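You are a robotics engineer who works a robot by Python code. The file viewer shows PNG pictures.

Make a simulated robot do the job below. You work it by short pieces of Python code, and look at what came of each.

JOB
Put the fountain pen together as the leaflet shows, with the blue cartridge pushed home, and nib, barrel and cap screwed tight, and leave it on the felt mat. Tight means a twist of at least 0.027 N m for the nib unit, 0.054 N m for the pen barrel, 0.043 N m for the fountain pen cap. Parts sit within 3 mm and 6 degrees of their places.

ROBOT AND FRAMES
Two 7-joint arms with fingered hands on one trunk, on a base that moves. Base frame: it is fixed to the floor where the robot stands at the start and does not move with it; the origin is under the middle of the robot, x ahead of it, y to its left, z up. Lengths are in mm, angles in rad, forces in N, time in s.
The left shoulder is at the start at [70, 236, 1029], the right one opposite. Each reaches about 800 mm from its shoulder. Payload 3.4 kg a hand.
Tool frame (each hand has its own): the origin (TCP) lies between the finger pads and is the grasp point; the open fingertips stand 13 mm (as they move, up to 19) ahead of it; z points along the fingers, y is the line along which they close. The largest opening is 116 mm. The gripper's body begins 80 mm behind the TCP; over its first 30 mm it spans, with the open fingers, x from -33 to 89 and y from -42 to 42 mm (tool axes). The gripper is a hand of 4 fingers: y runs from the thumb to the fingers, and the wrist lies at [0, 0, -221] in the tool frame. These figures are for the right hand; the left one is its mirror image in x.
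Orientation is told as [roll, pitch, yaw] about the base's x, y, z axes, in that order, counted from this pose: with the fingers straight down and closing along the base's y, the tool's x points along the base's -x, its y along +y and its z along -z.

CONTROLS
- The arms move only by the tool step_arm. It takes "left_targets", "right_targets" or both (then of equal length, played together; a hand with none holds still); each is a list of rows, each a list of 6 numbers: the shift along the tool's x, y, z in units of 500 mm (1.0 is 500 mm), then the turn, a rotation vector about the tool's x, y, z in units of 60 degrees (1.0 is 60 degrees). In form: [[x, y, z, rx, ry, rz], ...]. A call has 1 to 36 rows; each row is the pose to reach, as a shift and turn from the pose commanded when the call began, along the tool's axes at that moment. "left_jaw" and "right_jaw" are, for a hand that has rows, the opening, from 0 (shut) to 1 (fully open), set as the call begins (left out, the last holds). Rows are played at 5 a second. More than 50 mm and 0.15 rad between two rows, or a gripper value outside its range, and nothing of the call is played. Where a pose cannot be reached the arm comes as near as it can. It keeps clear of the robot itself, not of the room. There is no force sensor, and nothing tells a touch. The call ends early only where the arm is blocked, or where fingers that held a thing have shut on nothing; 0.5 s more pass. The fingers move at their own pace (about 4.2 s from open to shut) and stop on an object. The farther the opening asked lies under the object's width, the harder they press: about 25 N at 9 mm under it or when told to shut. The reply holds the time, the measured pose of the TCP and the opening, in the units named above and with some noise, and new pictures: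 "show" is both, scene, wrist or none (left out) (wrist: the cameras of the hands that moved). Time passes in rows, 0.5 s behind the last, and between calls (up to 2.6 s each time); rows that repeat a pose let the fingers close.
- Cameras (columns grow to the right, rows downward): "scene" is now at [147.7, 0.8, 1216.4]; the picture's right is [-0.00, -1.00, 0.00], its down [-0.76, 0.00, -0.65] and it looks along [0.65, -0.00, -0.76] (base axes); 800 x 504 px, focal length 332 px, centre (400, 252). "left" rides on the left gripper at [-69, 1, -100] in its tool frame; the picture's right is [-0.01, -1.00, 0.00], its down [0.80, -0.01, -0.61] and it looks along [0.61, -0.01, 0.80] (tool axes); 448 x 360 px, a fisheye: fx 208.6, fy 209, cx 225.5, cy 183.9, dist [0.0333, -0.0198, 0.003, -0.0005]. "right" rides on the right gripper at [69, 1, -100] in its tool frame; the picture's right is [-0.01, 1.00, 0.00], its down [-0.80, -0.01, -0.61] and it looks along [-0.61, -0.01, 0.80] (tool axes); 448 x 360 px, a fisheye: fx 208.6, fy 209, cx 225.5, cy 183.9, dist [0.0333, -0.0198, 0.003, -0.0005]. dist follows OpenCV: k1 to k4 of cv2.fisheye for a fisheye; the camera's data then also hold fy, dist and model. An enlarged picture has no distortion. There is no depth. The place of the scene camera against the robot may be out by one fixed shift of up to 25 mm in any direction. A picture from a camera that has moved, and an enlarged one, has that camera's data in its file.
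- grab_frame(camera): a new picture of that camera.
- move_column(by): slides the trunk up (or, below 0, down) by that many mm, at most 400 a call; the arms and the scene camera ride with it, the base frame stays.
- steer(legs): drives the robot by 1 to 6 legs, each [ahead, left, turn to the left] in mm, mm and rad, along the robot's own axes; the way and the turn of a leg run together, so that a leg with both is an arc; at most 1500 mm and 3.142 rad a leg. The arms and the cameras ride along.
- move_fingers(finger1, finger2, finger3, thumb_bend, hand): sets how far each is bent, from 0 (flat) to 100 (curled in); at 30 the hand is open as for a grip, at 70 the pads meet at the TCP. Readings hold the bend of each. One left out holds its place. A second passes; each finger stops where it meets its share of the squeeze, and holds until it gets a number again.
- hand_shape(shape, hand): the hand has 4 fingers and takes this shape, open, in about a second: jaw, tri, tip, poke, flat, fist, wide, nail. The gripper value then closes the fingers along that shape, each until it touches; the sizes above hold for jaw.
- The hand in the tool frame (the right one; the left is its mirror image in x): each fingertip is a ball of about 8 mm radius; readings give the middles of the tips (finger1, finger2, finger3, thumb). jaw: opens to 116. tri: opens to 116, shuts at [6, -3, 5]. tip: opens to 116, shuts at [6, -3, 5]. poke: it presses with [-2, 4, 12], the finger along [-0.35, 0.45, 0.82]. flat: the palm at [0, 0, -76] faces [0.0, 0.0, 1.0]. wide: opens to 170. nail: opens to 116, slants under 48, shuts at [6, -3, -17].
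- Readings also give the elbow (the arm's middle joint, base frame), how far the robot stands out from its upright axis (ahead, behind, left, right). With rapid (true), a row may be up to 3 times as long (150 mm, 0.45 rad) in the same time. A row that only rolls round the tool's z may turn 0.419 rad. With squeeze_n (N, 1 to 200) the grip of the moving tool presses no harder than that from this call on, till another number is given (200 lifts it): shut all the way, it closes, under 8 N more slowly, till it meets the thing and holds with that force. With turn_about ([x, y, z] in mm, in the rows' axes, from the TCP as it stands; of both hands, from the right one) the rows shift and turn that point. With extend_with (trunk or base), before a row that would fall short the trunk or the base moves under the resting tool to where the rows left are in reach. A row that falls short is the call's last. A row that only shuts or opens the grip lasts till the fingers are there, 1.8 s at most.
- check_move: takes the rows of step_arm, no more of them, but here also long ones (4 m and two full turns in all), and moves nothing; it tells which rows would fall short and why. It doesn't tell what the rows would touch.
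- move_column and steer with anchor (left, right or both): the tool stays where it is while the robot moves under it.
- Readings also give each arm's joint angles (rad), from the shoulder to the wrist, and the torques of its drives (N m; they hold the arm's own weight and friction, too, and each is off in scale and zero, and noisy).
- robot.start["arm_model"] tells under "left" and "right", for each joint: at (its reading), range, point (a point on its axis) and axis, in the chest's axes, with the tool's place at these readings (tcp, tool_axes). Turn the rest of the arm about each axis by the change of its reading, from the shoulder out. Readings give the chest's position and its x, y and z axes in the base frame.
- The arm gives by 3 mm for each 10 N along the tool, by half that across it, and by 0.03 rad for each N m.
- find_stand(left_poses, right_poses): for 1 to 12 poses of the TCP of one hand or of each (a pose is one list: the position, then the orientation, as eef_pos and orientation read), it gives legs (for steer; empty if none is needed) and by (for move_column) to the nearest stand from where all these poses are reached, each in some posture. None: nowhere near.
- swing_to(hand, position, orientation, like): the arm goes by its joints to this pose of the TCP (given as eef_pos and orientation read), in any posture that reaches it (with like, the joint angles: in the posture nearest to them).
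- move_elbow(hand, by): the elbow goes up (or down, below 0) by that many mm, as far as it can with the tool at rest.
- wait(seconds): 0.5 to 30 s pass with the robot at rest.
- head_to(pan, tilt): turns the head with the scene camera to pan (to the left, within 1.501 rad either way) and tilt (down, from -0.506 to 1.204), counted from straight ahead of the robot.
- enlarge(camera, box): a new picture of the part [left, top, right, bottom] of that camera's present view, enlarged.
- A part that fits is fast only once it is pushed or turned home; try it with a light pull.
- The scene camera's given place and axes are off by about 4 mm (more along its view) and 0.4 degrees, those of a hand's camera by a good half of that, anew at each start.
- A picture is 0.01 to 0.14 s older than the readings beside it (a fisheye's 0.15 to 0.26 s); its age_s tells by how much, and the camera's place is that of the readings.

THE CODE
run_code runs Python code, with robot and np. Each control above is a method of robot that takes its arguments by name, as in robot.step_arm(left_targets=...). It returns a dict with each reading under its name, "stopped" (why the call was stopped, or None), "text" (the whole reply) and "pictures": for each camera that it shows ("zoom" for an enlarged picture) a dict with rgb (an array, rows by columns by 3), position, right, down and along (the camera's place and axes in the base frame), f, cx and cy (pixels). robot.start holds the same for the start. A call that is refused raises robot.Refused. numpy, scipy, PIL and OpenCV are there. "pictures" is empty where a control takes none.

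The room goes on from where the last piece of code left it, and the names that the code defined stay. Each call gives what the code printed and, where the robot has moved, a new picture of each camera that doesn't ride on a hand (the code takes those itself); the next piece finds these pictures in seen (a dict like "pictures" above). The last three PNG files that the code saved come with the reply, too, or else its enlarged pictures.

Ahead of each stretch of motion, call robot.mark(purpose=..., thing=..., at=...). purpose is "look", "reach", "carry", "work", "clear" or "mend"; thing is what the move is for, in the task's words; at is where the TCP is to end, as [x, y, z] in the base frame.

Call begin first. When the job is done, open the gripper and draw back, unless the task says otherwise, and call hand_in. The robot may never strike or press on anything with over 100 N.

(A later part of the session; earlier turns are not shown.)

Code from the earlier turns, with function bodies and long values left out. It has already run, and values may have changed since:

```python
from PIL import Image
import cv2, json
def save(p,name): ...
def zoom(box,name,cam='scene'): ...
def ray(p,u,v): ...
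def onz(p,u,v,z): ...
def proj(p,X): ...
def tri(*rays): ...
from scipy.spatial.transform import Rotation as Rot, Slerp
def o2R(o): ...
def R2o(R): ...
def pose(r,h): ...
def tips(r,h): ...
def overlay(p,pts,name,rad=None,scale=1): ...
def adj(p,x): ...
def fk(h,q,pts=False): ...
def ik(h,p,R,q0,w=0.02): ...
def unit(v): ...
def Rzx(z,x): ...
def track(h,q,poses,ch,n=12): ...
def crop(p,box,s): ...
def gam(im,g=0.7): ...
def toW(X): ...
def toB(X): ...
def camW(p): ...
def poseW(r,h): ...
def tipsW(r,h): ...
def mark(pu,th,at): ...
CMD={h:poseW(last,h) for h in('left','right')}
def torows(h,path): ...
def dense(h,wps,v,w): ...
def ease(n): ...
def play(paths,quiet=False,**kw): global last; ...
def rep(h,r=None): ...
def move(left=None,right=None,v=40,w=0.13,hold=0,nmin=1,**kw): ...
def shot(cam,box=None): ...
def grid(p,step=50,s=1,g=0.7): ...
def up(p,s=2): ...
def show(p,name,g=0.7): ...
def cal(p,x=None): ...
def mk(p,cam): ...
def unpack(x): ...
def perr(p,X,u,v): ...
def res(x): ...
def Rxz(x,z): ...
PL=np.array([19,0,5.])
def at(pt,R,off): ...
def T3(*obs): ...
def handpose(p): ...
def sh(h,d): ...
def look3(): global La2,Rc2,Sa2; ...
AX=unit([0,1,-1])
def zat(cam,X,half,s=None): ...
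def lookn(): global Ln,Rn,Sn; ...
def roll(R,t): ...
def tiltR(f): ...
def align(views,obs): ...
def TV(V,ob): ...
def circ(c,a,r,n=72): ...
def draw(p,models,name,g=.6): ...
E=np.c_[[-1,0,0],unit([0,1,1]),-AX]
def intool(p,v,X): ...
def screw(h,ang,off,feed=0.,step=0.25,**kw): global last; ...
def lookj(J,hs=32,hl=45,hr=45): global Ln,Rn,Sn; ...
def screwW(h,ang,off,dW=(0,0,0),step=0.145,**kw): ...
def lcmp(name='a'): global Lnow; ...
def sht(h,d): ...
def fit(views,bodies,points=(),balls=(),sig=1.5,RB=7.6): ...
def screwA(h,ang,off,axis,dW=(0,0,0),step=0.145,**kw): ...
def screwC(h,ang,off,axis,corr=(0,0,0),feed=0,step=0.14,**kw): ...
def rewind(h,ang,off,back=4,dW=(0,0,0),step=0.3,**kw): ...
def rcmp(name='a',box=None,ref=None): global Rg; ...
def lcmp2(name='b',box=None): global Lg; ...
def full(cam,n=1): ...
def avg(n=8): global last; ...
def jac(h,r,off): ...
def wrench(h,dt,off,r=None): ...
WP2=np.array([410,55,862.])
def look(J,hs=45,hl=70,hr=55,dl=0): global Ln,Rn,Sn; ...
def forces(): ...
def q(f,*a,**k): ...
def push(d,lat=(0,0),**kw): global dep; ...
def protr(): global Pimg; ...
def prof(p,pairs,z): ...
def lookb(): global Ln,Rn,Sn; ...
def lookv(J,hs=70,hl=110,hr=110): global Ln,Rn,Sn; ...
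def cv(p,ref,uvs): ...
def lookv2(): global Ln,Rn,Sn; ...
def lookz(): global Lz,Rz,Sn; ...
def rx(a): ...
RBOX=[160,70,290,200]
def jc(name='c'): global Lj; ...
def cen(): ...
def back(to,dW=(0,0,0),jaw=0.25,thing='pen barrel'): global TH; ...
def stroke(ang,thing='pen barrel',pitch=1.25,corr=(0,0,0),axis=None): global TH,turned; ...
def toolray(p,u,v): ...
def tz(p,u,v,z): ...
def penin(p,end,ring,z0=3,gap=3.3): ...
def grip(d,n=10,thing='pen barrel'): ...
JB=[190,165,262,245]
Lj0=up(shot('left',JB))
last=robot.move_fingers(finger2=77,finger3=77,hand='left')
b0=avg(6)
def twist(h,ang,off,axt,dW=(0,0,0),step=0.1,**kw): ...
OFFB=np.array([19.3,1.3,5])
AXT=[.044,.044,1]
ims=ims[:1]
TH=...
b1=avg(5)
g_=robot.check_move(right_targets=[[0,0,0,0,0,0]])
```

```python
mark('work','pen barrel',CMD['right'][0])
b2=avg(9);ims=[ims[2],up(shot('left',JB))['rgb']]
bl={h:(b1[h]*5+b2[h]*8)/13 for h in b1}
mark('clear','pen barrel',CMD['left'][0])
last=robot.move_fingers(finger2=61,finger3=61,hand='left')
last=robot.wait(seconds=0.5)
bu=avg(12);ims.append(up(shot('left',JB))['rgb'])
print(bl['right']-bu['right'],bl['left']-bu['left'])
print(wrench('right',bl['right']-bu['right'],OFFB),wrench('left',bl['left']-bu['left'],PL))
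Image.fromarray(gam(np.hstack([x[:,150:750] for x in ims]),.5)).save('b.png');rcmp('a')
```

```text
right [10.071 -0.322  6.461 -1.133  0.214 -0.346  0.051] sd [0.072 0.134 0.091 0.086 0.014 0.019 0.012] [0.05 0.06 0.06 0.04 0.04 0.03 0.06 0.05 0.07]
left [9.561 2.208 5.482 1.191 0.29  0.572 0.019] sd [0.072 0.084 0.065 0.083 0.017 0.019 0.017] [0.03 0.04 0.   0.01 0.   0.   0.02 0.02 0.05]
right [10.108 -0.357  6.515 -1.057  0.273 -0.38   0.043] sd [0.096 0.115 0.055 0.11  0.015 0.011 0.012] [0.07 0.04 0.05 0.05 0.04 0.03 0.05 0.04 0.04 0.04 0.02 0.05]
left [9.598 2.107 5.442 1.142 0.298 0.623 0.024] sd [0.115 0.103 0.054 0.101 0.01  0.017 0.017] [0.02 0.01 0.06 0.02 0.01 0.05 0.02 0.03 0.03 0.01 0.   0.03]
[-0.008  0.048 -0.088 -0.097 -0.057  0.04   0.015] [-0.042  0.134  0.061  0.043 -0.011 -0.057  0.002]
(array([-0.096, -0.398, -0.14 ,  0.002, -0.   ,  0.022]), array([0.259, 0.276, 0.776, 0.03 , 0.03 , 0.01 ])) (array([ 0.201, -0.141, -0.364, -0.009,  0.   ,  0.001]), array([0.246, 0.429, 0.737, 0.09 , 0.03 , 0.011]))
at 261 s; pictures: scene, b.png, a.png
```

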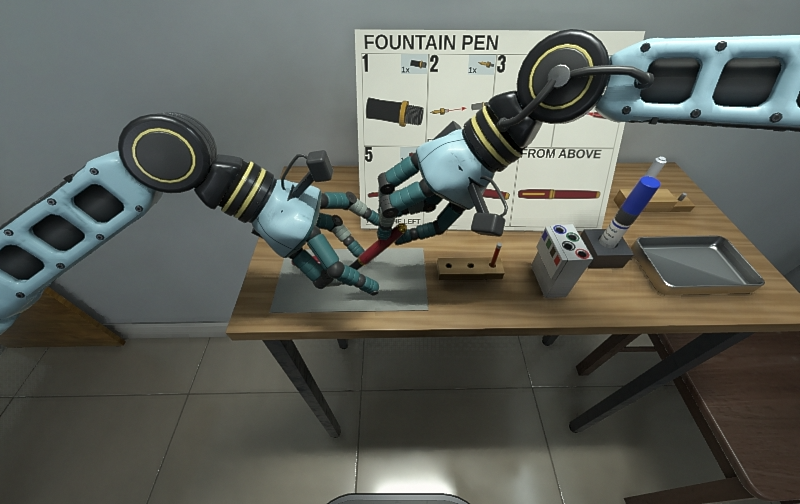

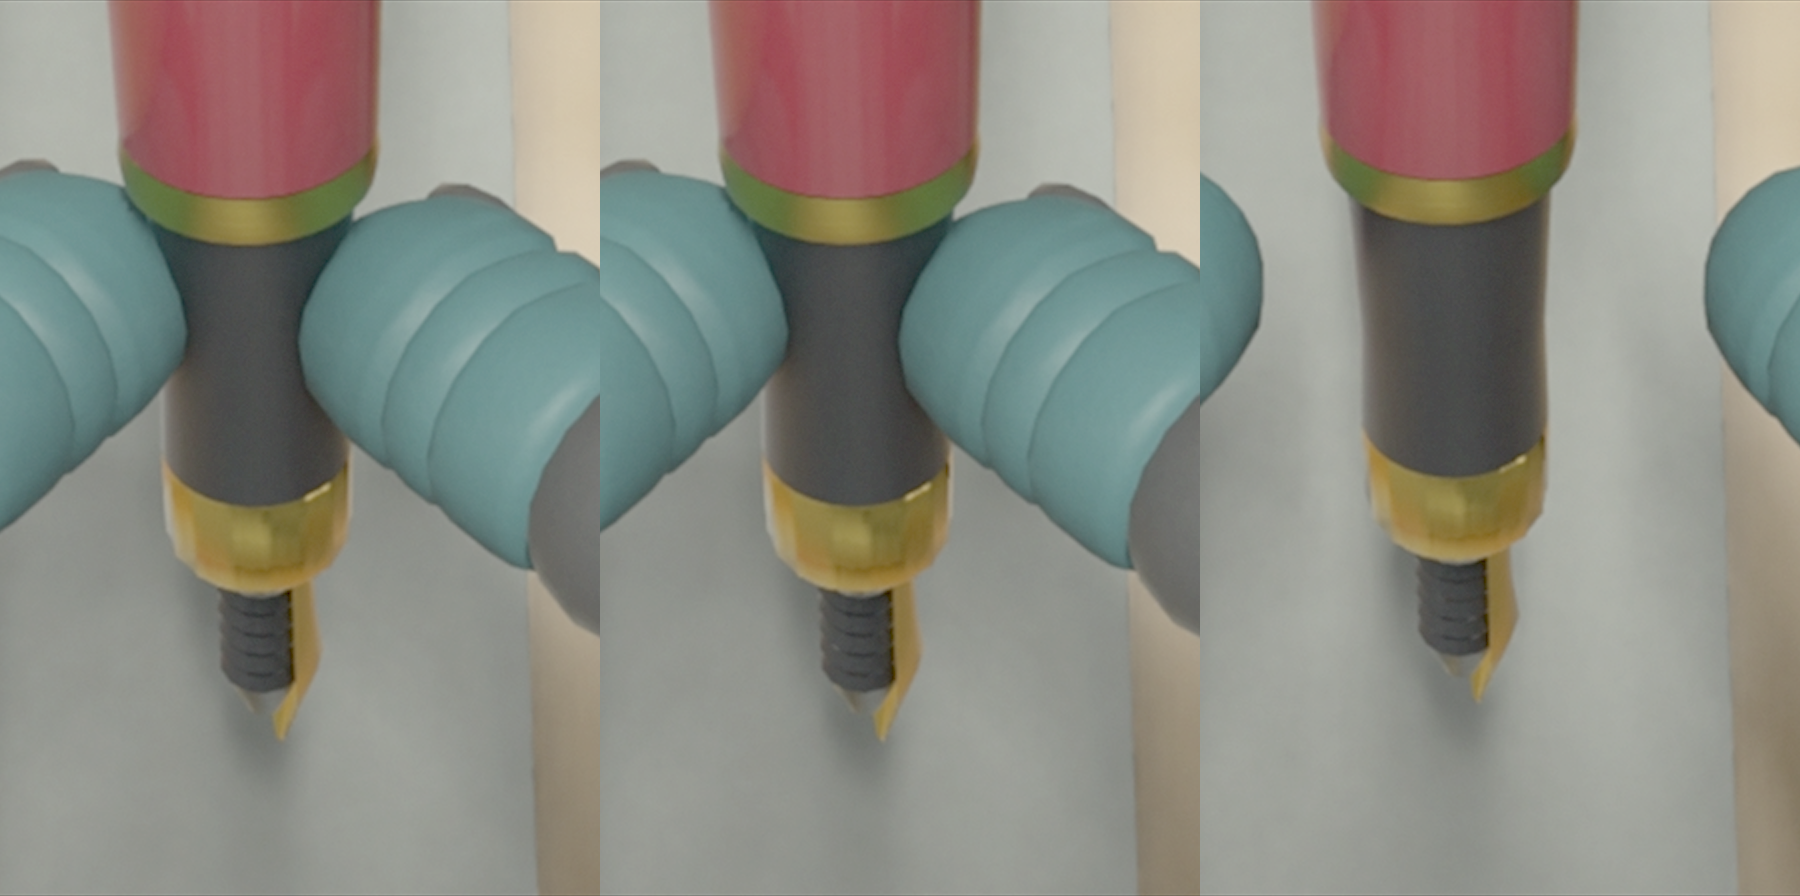

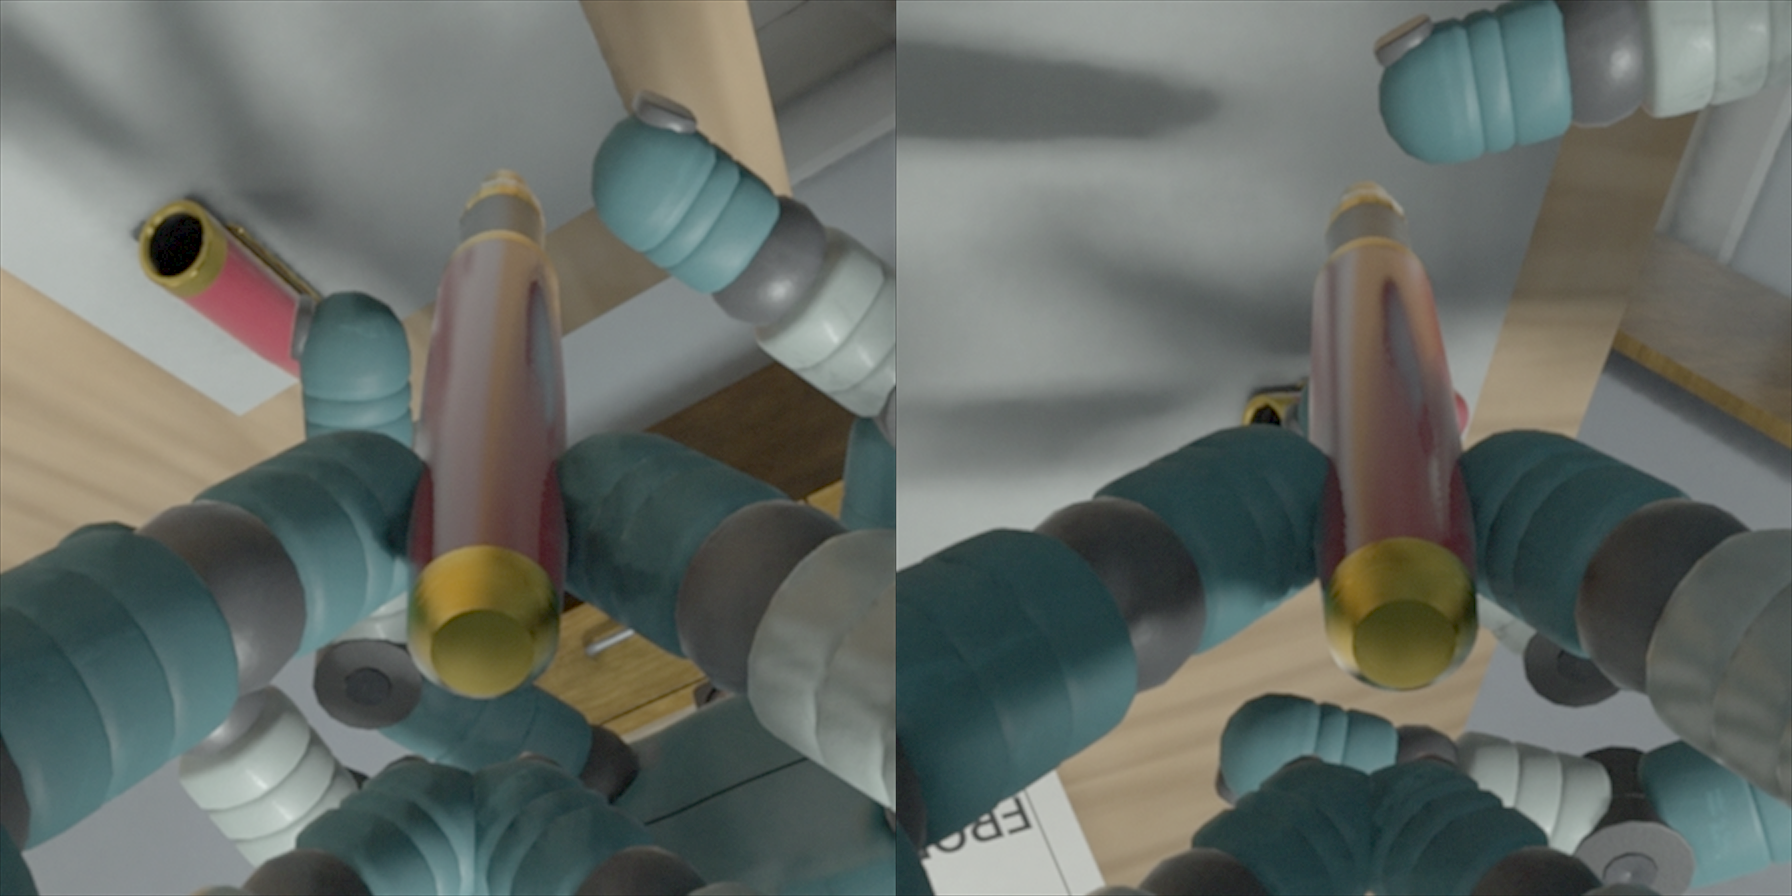

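```python
def both(dR,dL,offR,offL,sg=np.array([.1,.1,.07,.07,.015,.015,.006]),use7=True):
    Rr=CMD['right'][1];Rl=CMD['left'][1];pr=CMD['right'][0]+Rr@offR;pl=CMD['left'][0]+Rl@offL
    Jr=jac('right',last,(pl-CMD['right'][0])@Rr);Jl=jac('left',last,np.array(offL,float))
    a=unit(pl-pr);B=Rzx(a,[1,0,0])
    def T(R): M=np.zeros((6,6));M[:3,:3]=M[3:,3:]=R.T@B;return M
    s1=sg.copy()
    if not use7: s1[6]=10
    A=np.vstack([Jr.T@T(Rr)/s1[:,None],-Jl.T@T(Rl)/sg[:,None]]);y=np.r_[dR/s1,dL/sg]
    w=np.linalg.lstsq(A,y,rcond=None)[0];print('w',w,'sd',np.sqrt(np.diag(np.linalg.inv(A.T@A))),'res',(A@w-y).round(1));return w
both(bl['right']-bu['right'],bl['left']-bu['left'],OFFB,PL)
both(bl['right']-bu['right'],bl['left']-bu['left'],OFFB,PL,use7=False)
```

```text
w [ 0.169  0.224 -0.119 -0.023 -0.001  0.022] sd [0.051 0.118 0.142 0.035 0.006 0.006] res [-0.   0.4 -0.4 -0.   0.1  0.  -0.   0.5 -0.5 -0.8 -0.4  0.   0.1  0. ]
w [ 0.161  0.228 -0.127 -0.021 -0.001  0.019] sd [0.088 0.122 0.16  0.041 0.006 0.025] res [ 0.   0.4 -0.3  0.   0.1  0.1 -0.   0.5 -0.5 -0.8 -0.4  0.1  0.   0. ]
at 261 s; pictures: none, as the robot has not moved
```

```python
c,r=penin(Rg,(508,644),(470,237),z0=5,gap=0)
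c0_,r0_=penin(Rg,(483,654),(499,231),z0=5,gap=0)
AXT=unit(np.array([.044,.044,1])+unit(r-c)-unit(r0_-c0_));OFFB=np.array([19.3,1.3,5])+(c-c0_)*[1,1,0];print(AXT,OFFB)
p0,R0_=CMD['right'];cc=p0+R0_@OFFB;pl,Rl=CMD['left'];dl=Rl@[-2,1.4,4.4]
ts=ease(8)
mark('mend','pen barrel',pl+dl)
q(play,{'right':[at(cc,R0_@Rot.from_rotvec(AXT*-1.0*t).as_matrix(),OFFB) for t in ts],'left':[(pl+dl*t,Rl) for t in ts]});TH-=1
Rn=zat('right',WP2-AX*40,70);Sn=up(zat('scene',WP2-AX*20,75),1.5);Ln=up(shot('left',JB))
show(Rn,'a',.6);show(Sn,'b',.6);Image.fromarray(gam(np.hstack([Lj0['rgb'],Ln['rgb']]),.5)).save('c.png')
```

```text
end [ 18.3   2.2 -18. ] ring [19.9  0.2 65. ] pinch [18.8  1.7  5. ] axis [ 0.019 -0.025  1.   ]
end [ 17.5   0.3 -18. ] ring [20.6  3.8 65. ] pinch [18.3  1.3  5. ] axis [0.038 0.042 0.998]
[ 0.025 -0.023  0.999] [19.755  1.694  5.   ]
at 264 s; pictures: scene, a.png, b.png, c.png
```

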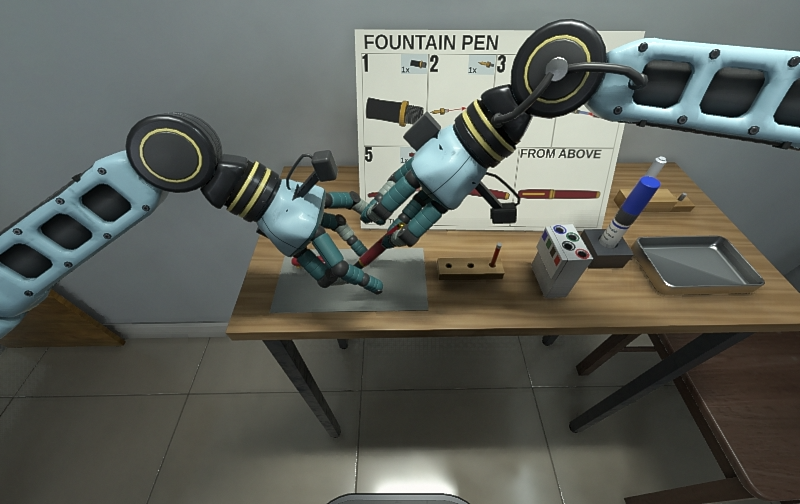

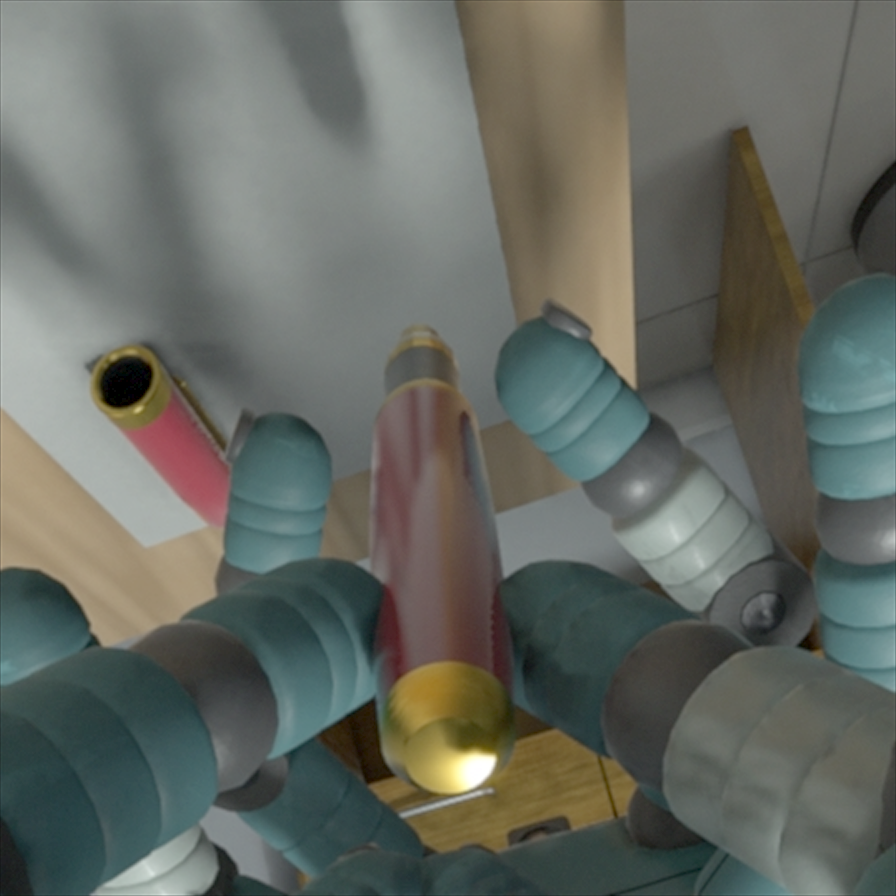

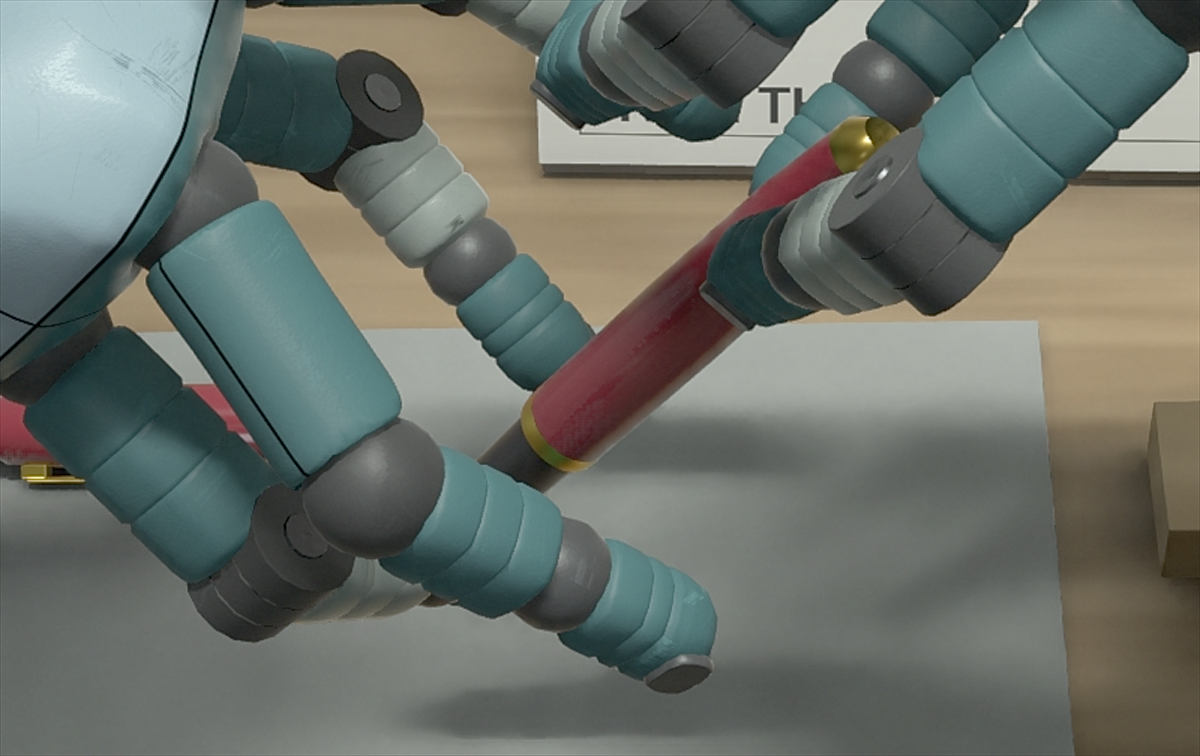

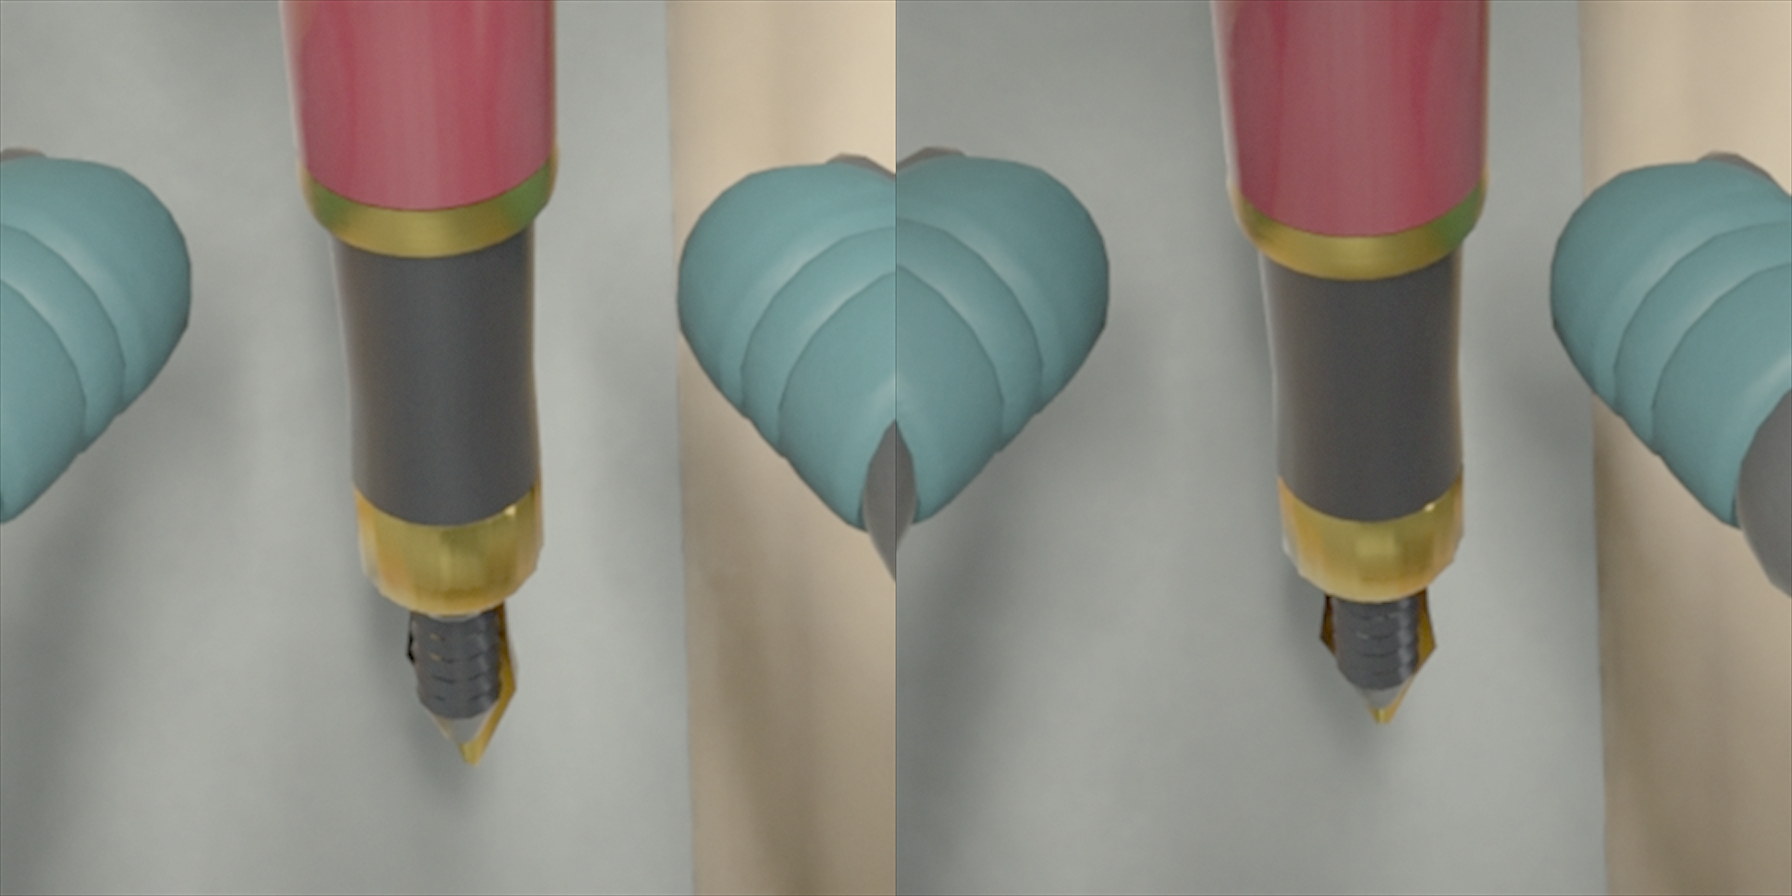

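```python
views=[Rn,Sn,Ln]
pen=(WP2-AX*10,-AX,[(0,80,3.9,[(406,754),(497,754),(451,717),(451,792)]),(0,74.5,6.1,[(388,715),(405,680),(448,662),(493,680),(512,715)]),(0,-3,7.5,[(421,378),(392,389),(453,390)]),(0,-25,6.1,[(392,360),(421,346),(452,360)]),
 (1,'side',7.8,[(590,340),(650,286),(630,430),(700,367)]),(1,0,7.55,[(533,398),(536,428),(560,455),(588,465)]),(1,-3,7.5,[(521,420),(530,447),(555,468)]),
 (2,0,7.55,[(342,200),(385,227),(462,237),(540,220),(584,188)]),(2,'side',7.8,[(317,20),(591,20)]),(2,-3,7.5,[(380,262),(462,280),(545,256)]),(2,-25,6.1,[(400,500),(475,521),(550,497)])])
balls=[(WP2+[23,0,0],[(0,[(331,470),(322,437),(298,417),(275,413)]),(2,[(213,275),(204,230),(180,192),(140,166),(205,325)]),(1,[(497,362),(510,381),(532,391),(590,328)])]),
 (WP2+[-23,0,0],[(0,[(496,375),(504,344),(527,321),(503,404)]),(2,[(654,285),(664,238),(695,197),(735,171),(660,330)])])]
for RB in (7.8,):
    V,Bd,P,Bl=fit(views,[pen],balls=balls,RB=RB)
    (cb,ab),=Bd;print(cb,ab,ab@E);print(Bl)
    mid=(Bl[0]+Bl[1])/2;b=(mid-cb)@ab;X=cb+ab*b;print('s',b+25,'axis-mid in left tool',(X-mid)@CMD['left'][1])
    print('left tool: mid',intool(Ln,V[2],mid),'axis pt',intool(Ln,V[2],X),'axis',ab@handpose(Ln)[1])
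    print('right tool b=56',intool(Rn,V[0],cb+ab*56),ab@handpose(Rn)[1])
```

```text
rms mm 0.205 max 0.85 at 18 cam shifts [-1.5 -0.7 -0.1  0.1 -0.2  0.6  1.2  1.  -0.5]
[408.226  46.233 867.425] [ 0.042 -0.634  0.772] [-0.042  0.098  0.994]
[[430.819  52.763 859.973]
 [388.473  53.03  859.291]]
s 14.817044640642484 axis-mid in left tool [-0.091 -1.848  0.205]
left tool: mid [18.357 -0.066  4.906] axis pt [18.266 -1.914  5.112] axis [-0.997  0.042 -0.065]
right tool b=56 [19.373  1.859  4.768] [-0.047  0.012 -0.999]
at 264 s; pictures: none, as the robot has not moved
```

```python
tg=sht('left',[-1.8,-2.0,2.3]);mark('mend','pen barrel',tg[0])
q(move,left=[tg],v=5)
bu=avg(4);base=bu
Rg0=up(shot('right',RBOX));Lj0=up(shot('left',JB))
last=robot.move_fingers(finger2=77,finger3=77,hand='left');print(last['left_fingertips'],last['left_bend'])
b0=avg(3);print(last['left_fingertips'],last['left_bend'])
both(b0['right']-bu['right'],b0['left']-bu['left'],OFFB,PL)
rcmp('a');jc('b')
```

```text
right [10.252 -0.215  6.718 -0.772  0.247 -0.395  0.028] sd [0.109 0.156 0.076 0.124 0.013 0.021 0.004] [0.03 0.03 0.02 0.03]
left [9.613 1.865 5.555 1.242 0.302 0.617 0.022] sd [0.097 0.162 0.105 0.113 0.026 0.011 0.013] [0.01 0.01 0.04 0.03]
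[[-17.9, 55.5, 5.2], [19.1, 12.2, 3.6], [19.6, -12.2, 3.1], [-18.9, -54.4, 5.4]] [38.0, 68.0, 69.0, 38.0]
right [10.067 -0.197  6.663 -0.7    0.18  -0.42   0.02 ] sd [0.047 0.066 0.024 0.045 0.008 0.008 0.008] [0.02 0.01 0.03]
left [9.733 1.863 5.557 1.4   0.38  0.623 0.033] sd [0.095 0.041 0.021 0.028 0.008 0.005 0.005] [0.04 0.03 0.03]
[[-17.9, 55.5, 5.2], [19.1, 12.2, 3.6], [19.6, -12.2, 3.1], [-18.9, -54.4, 5.4]] [38.0, 68.0, 69.0, 38.0]
w [ 0.239 -0.056  0.371 -0.041  0.007 -0.002] sd [0.052 0.128 0.134 0.036 0.006 0.006] res [ 1.4 -0.7 -0.3 -1.7  0.   0.4 -0.2 -0.7 -1.4  0.2 -0.4 -0.5  0.4  0. ]
at 268 s; pictures: scene, a.png, b.png
```

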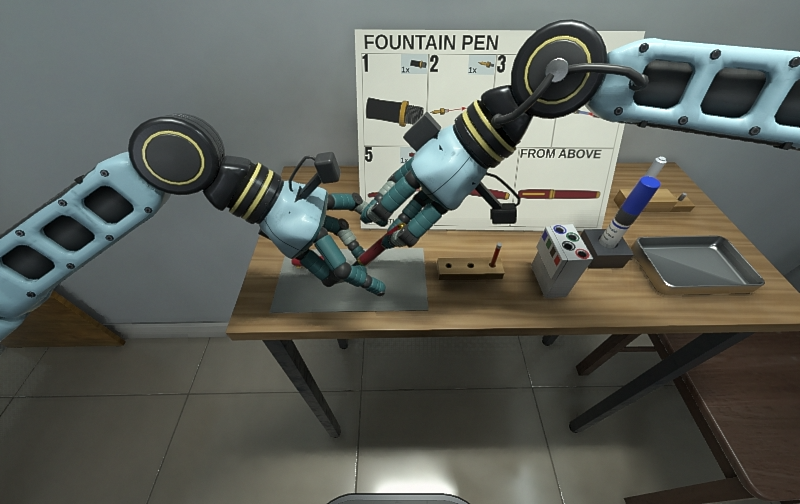

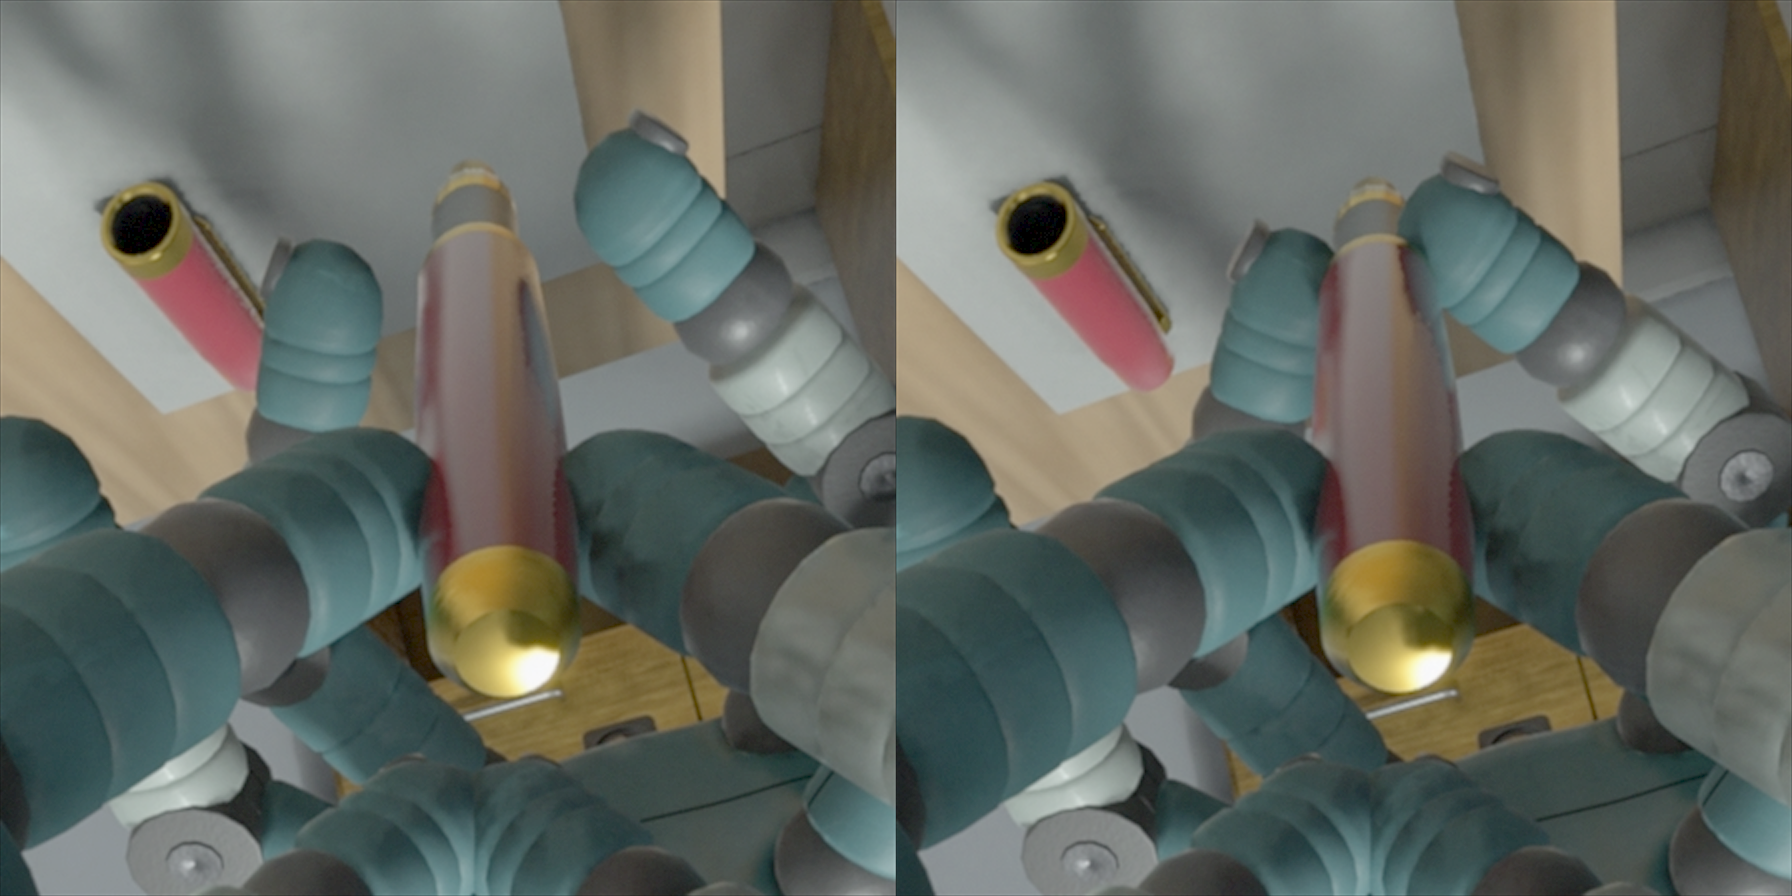

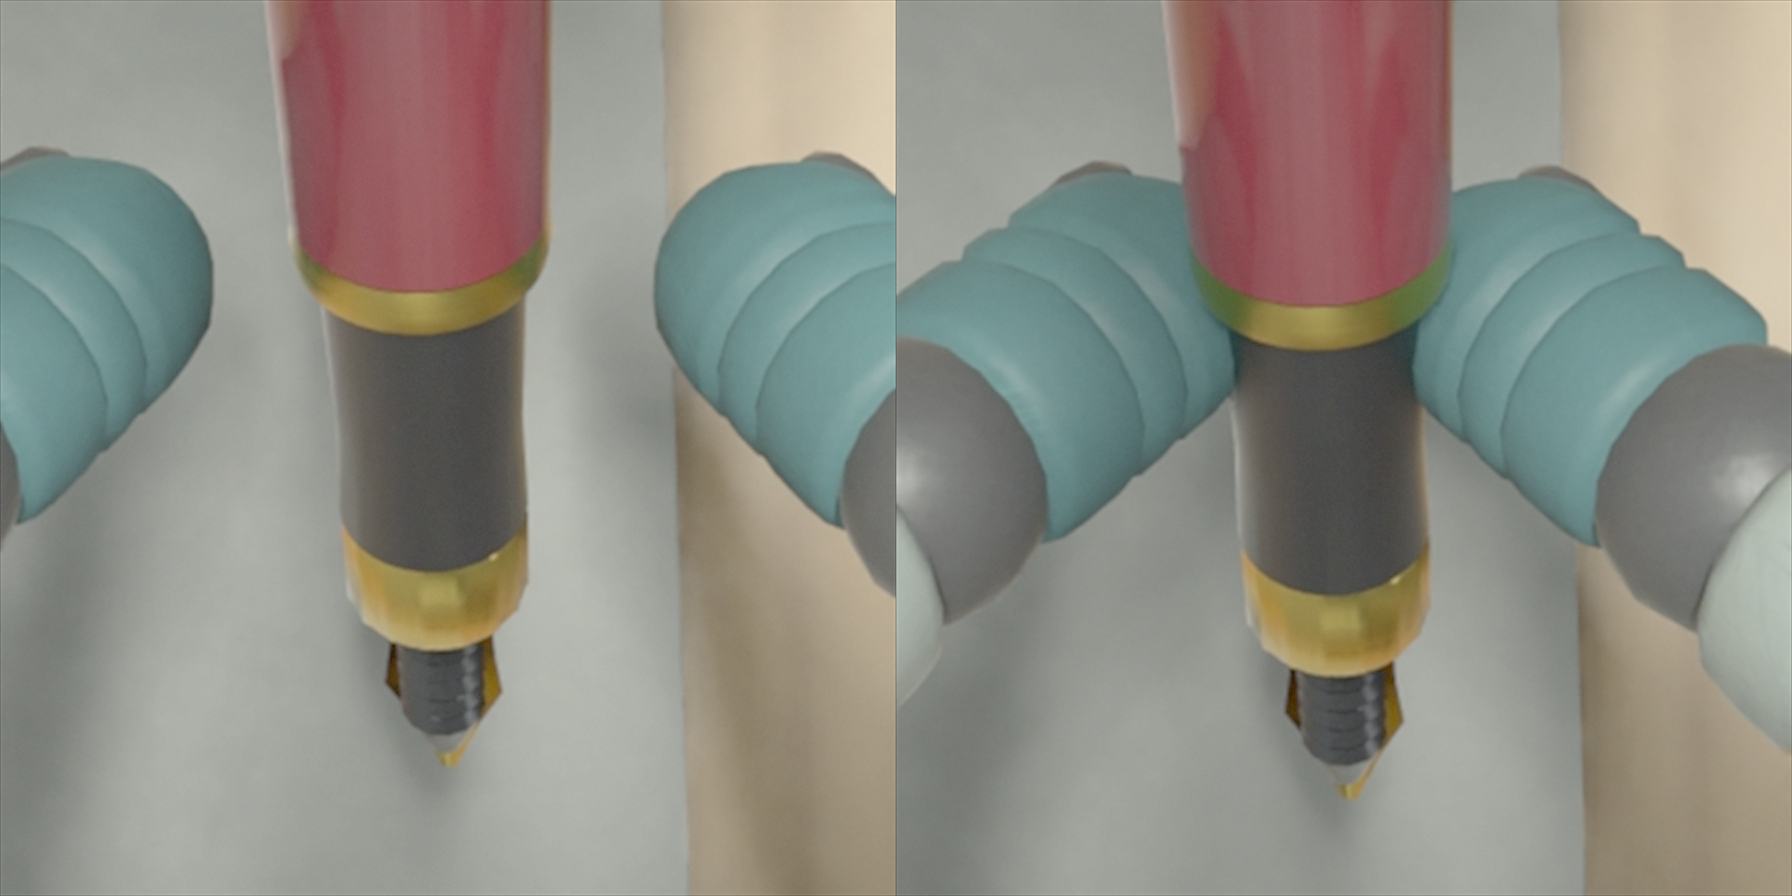

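```python
tg=sht('left',[0,0,-1.3]);mark('mend','pen barrel',tg[0])
last=robot.move_fingers(finger2=62,finger3=62,hand='left')
q(move,left=[tg],v=5)
Rg0=up(shot('right',RBOX));Lj0=up(shot('left',JB))
last=robot.move_fingers(finger2=77,finger3=77,hand='left');print(last['left_fingertips'],last['left_bend'])
b0=avg(3);print(last['left_fingertips'],last['left_bend'])
rcmp('a');jc('b')
```

```text
[[-17.9, 55.5, 5.2], [19.5, 12.2, 1.6], [19.2, -11.3, 2.8], [-18.9, -54.4, 5.4]] [38.0, 68.0, 69.0, 38.0]
right [10.193 -0.18   6.643 -0.667  0.17  -0.423  0.03 ] sd [0.107 0.116 0.041 0.071 0.008 0.009 0.016] [0.03 0.01 0.05]
left [9.717 1.867 5.54  1.427 0.37  0.657 0.007] sd [0.107 0.074 0.078 0.037 0.014 0.017 0.017] [-0.01  0.    0.03]
[[-17.9, 55.5, 5.2], [19.5, 12.2, 1.6], [19.2, -11.3, 2.8], [-18.9, -54.4, 5.4]] [38.0, 68.0, 69.0, 38.0]
at 273 s; pictures: scene, a.png, b.png
```

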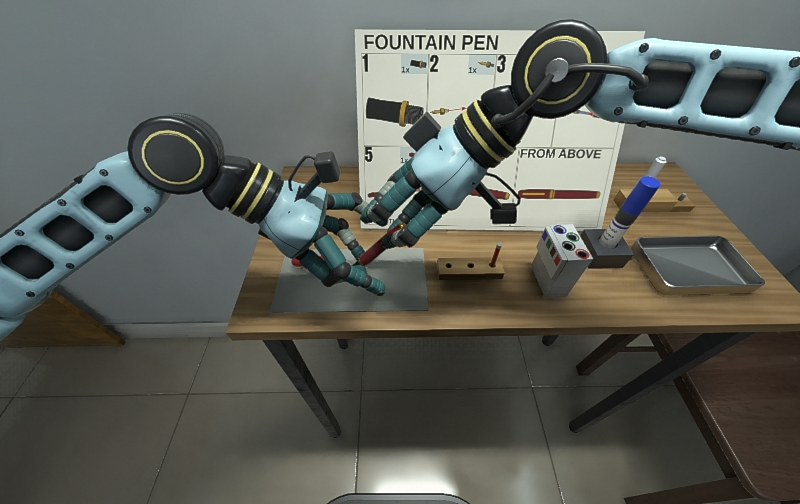

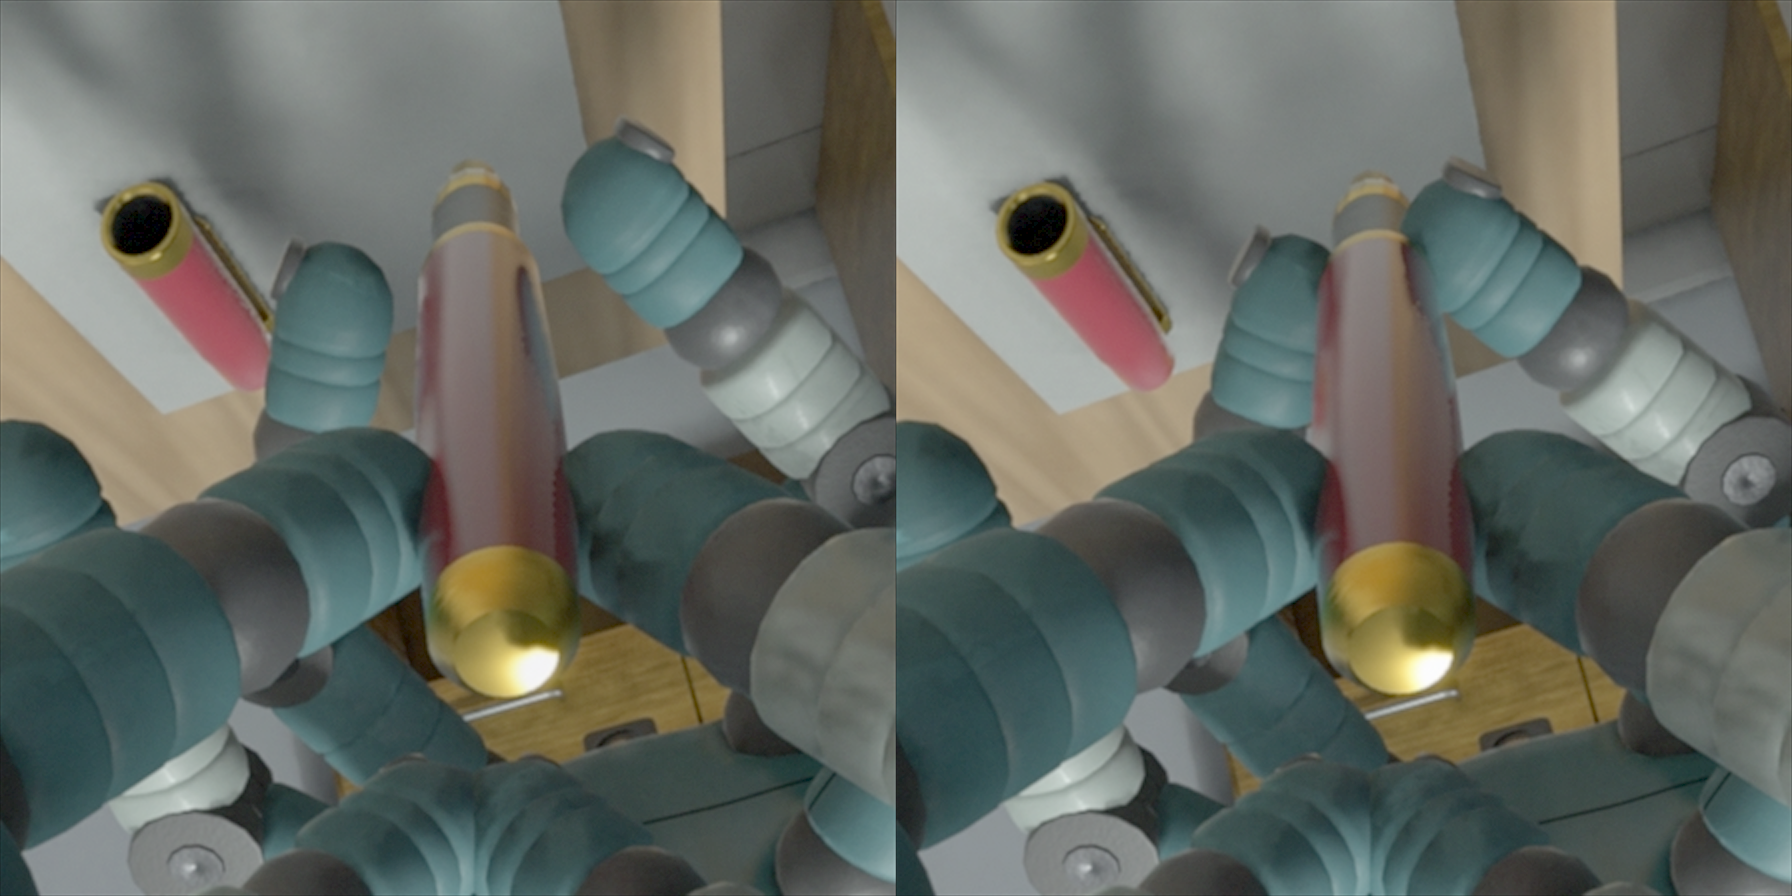

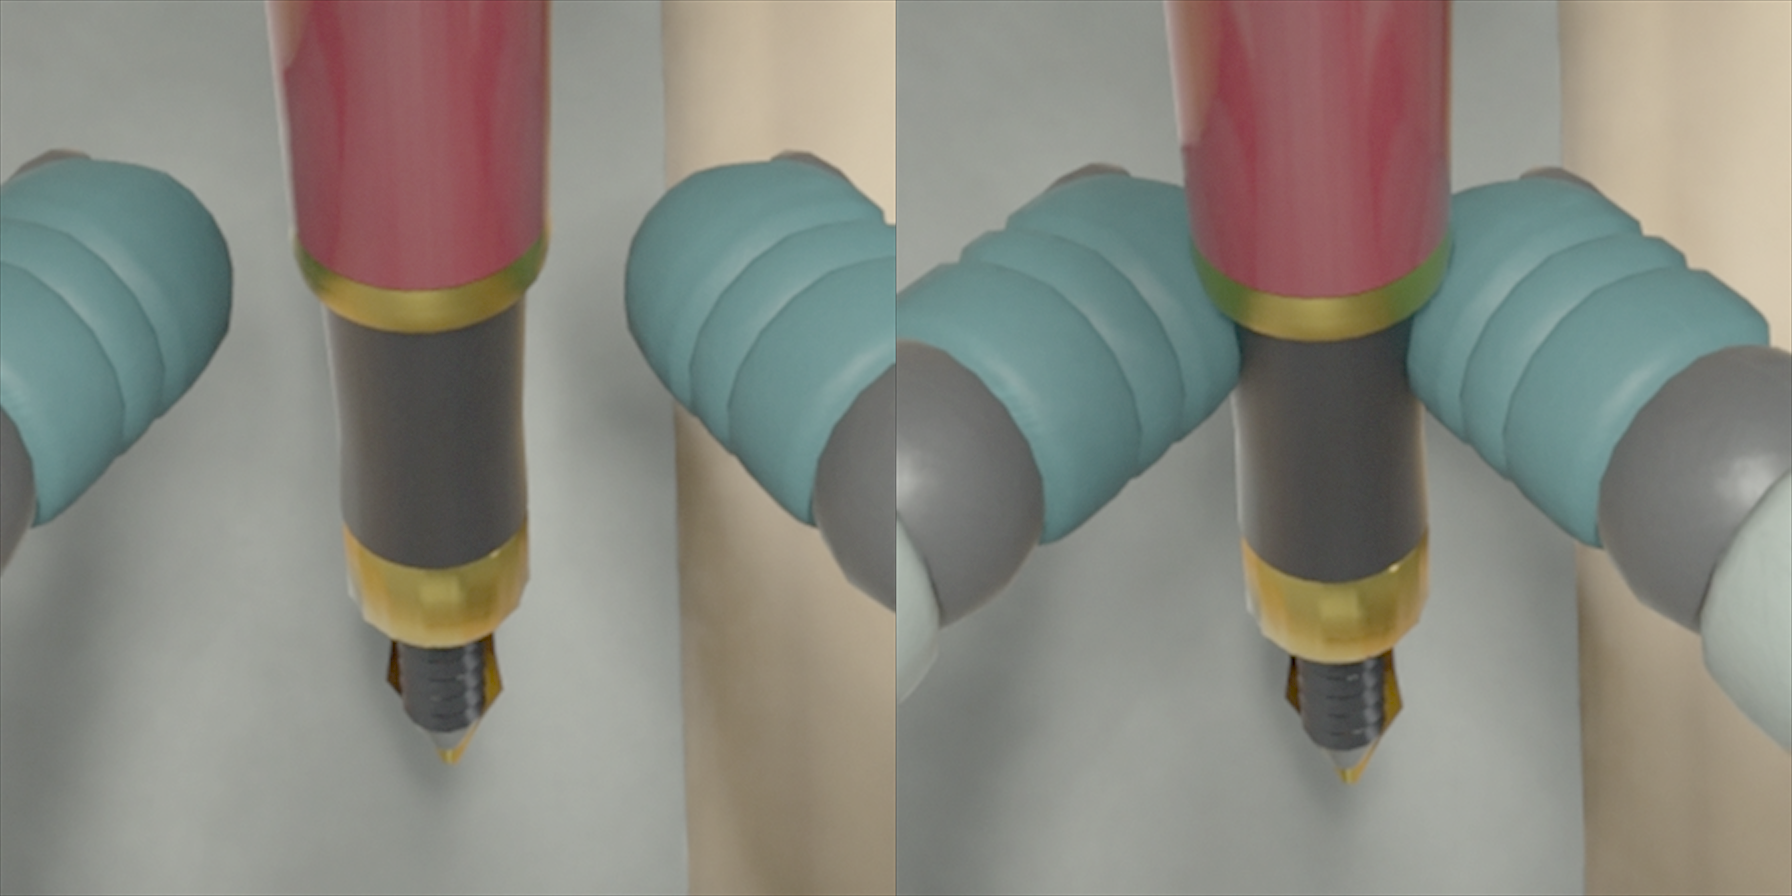

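```python
def collar(p):
    im=p['rgb'].astype(float);g=gam(p['rgb'],.5).astype(float)
    m=(g[...,0]-g[...,2]>45)&(g[...,1]-g[...,2]>30);m[:420]=0;m[:,:250]=0;m[:,620:]=0
    m=cv2.morphologyEx(m.astype(np.uint8),cv2.MORPH_OPEN,np.ones((31,31),np.uint8));v,u=np.nonzero(m);return np.array([u.mean(),v.mean()])
OFFB=np.array([19.5,1.8,5]);AXT=unit([.025,-.015,1]);base=b0
mark('work','pen barrel',CMD['right'][0])
p_=up(shot('left',JB));ims=[p_['rgb']];k0=collar(p_);print(k0)
pa=CMD['right'][1]@AXT
twist('right',.3,OFFB,AXT,dW=pa*3.0);TH+=.3
def status():
    p_=up(shot('left',JB));ims.append(p_['rgb']);k=collar(p_)-k0
    print('TH %.2f'%TH,'collar',k.round(1),'tq7',last['right_joint torques'][6],'L',forces()[0][:3],last['left_fingertips'][1:3],last['right_fingertips'][::3]);return k
kp=status()
for i in range(3):
    twist('right',.1,OFFB,AXT);TH+=.1;k=status()
    if abs(k[1]-kp[1])>8 or k[0]>kp[0]-1: break
    kp=k
Image.fromarray(gam(np.hstack([x[:,150:750] for x in [ims[0]]+ims[-2:]]),.5)).save('b.png');rcmp('a')
```

```text
[446.5   612.953]
TH 0.60 collar [-20.4   6.5] tq7 0.1 L [-3.579  0.356 -0.263] [[18.4, 13.0, 3.3], [18.5, -9.9, 2.2]] [[18.6, 14.1, 4.3], [19.4, -9.6, 3.3]]
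TH 0.70 collar [-30.7  17.4] tq7 0.09 L [-3.801  0.459 -0.087] [[18.4, 13.0, 3.3], [18.5, -9.9, 2.2]] [[18.6, 14.1, 4.3], [19.4, -9.6, 3.3]]
at 275 s; pictures: scene, b.png, a.png
```

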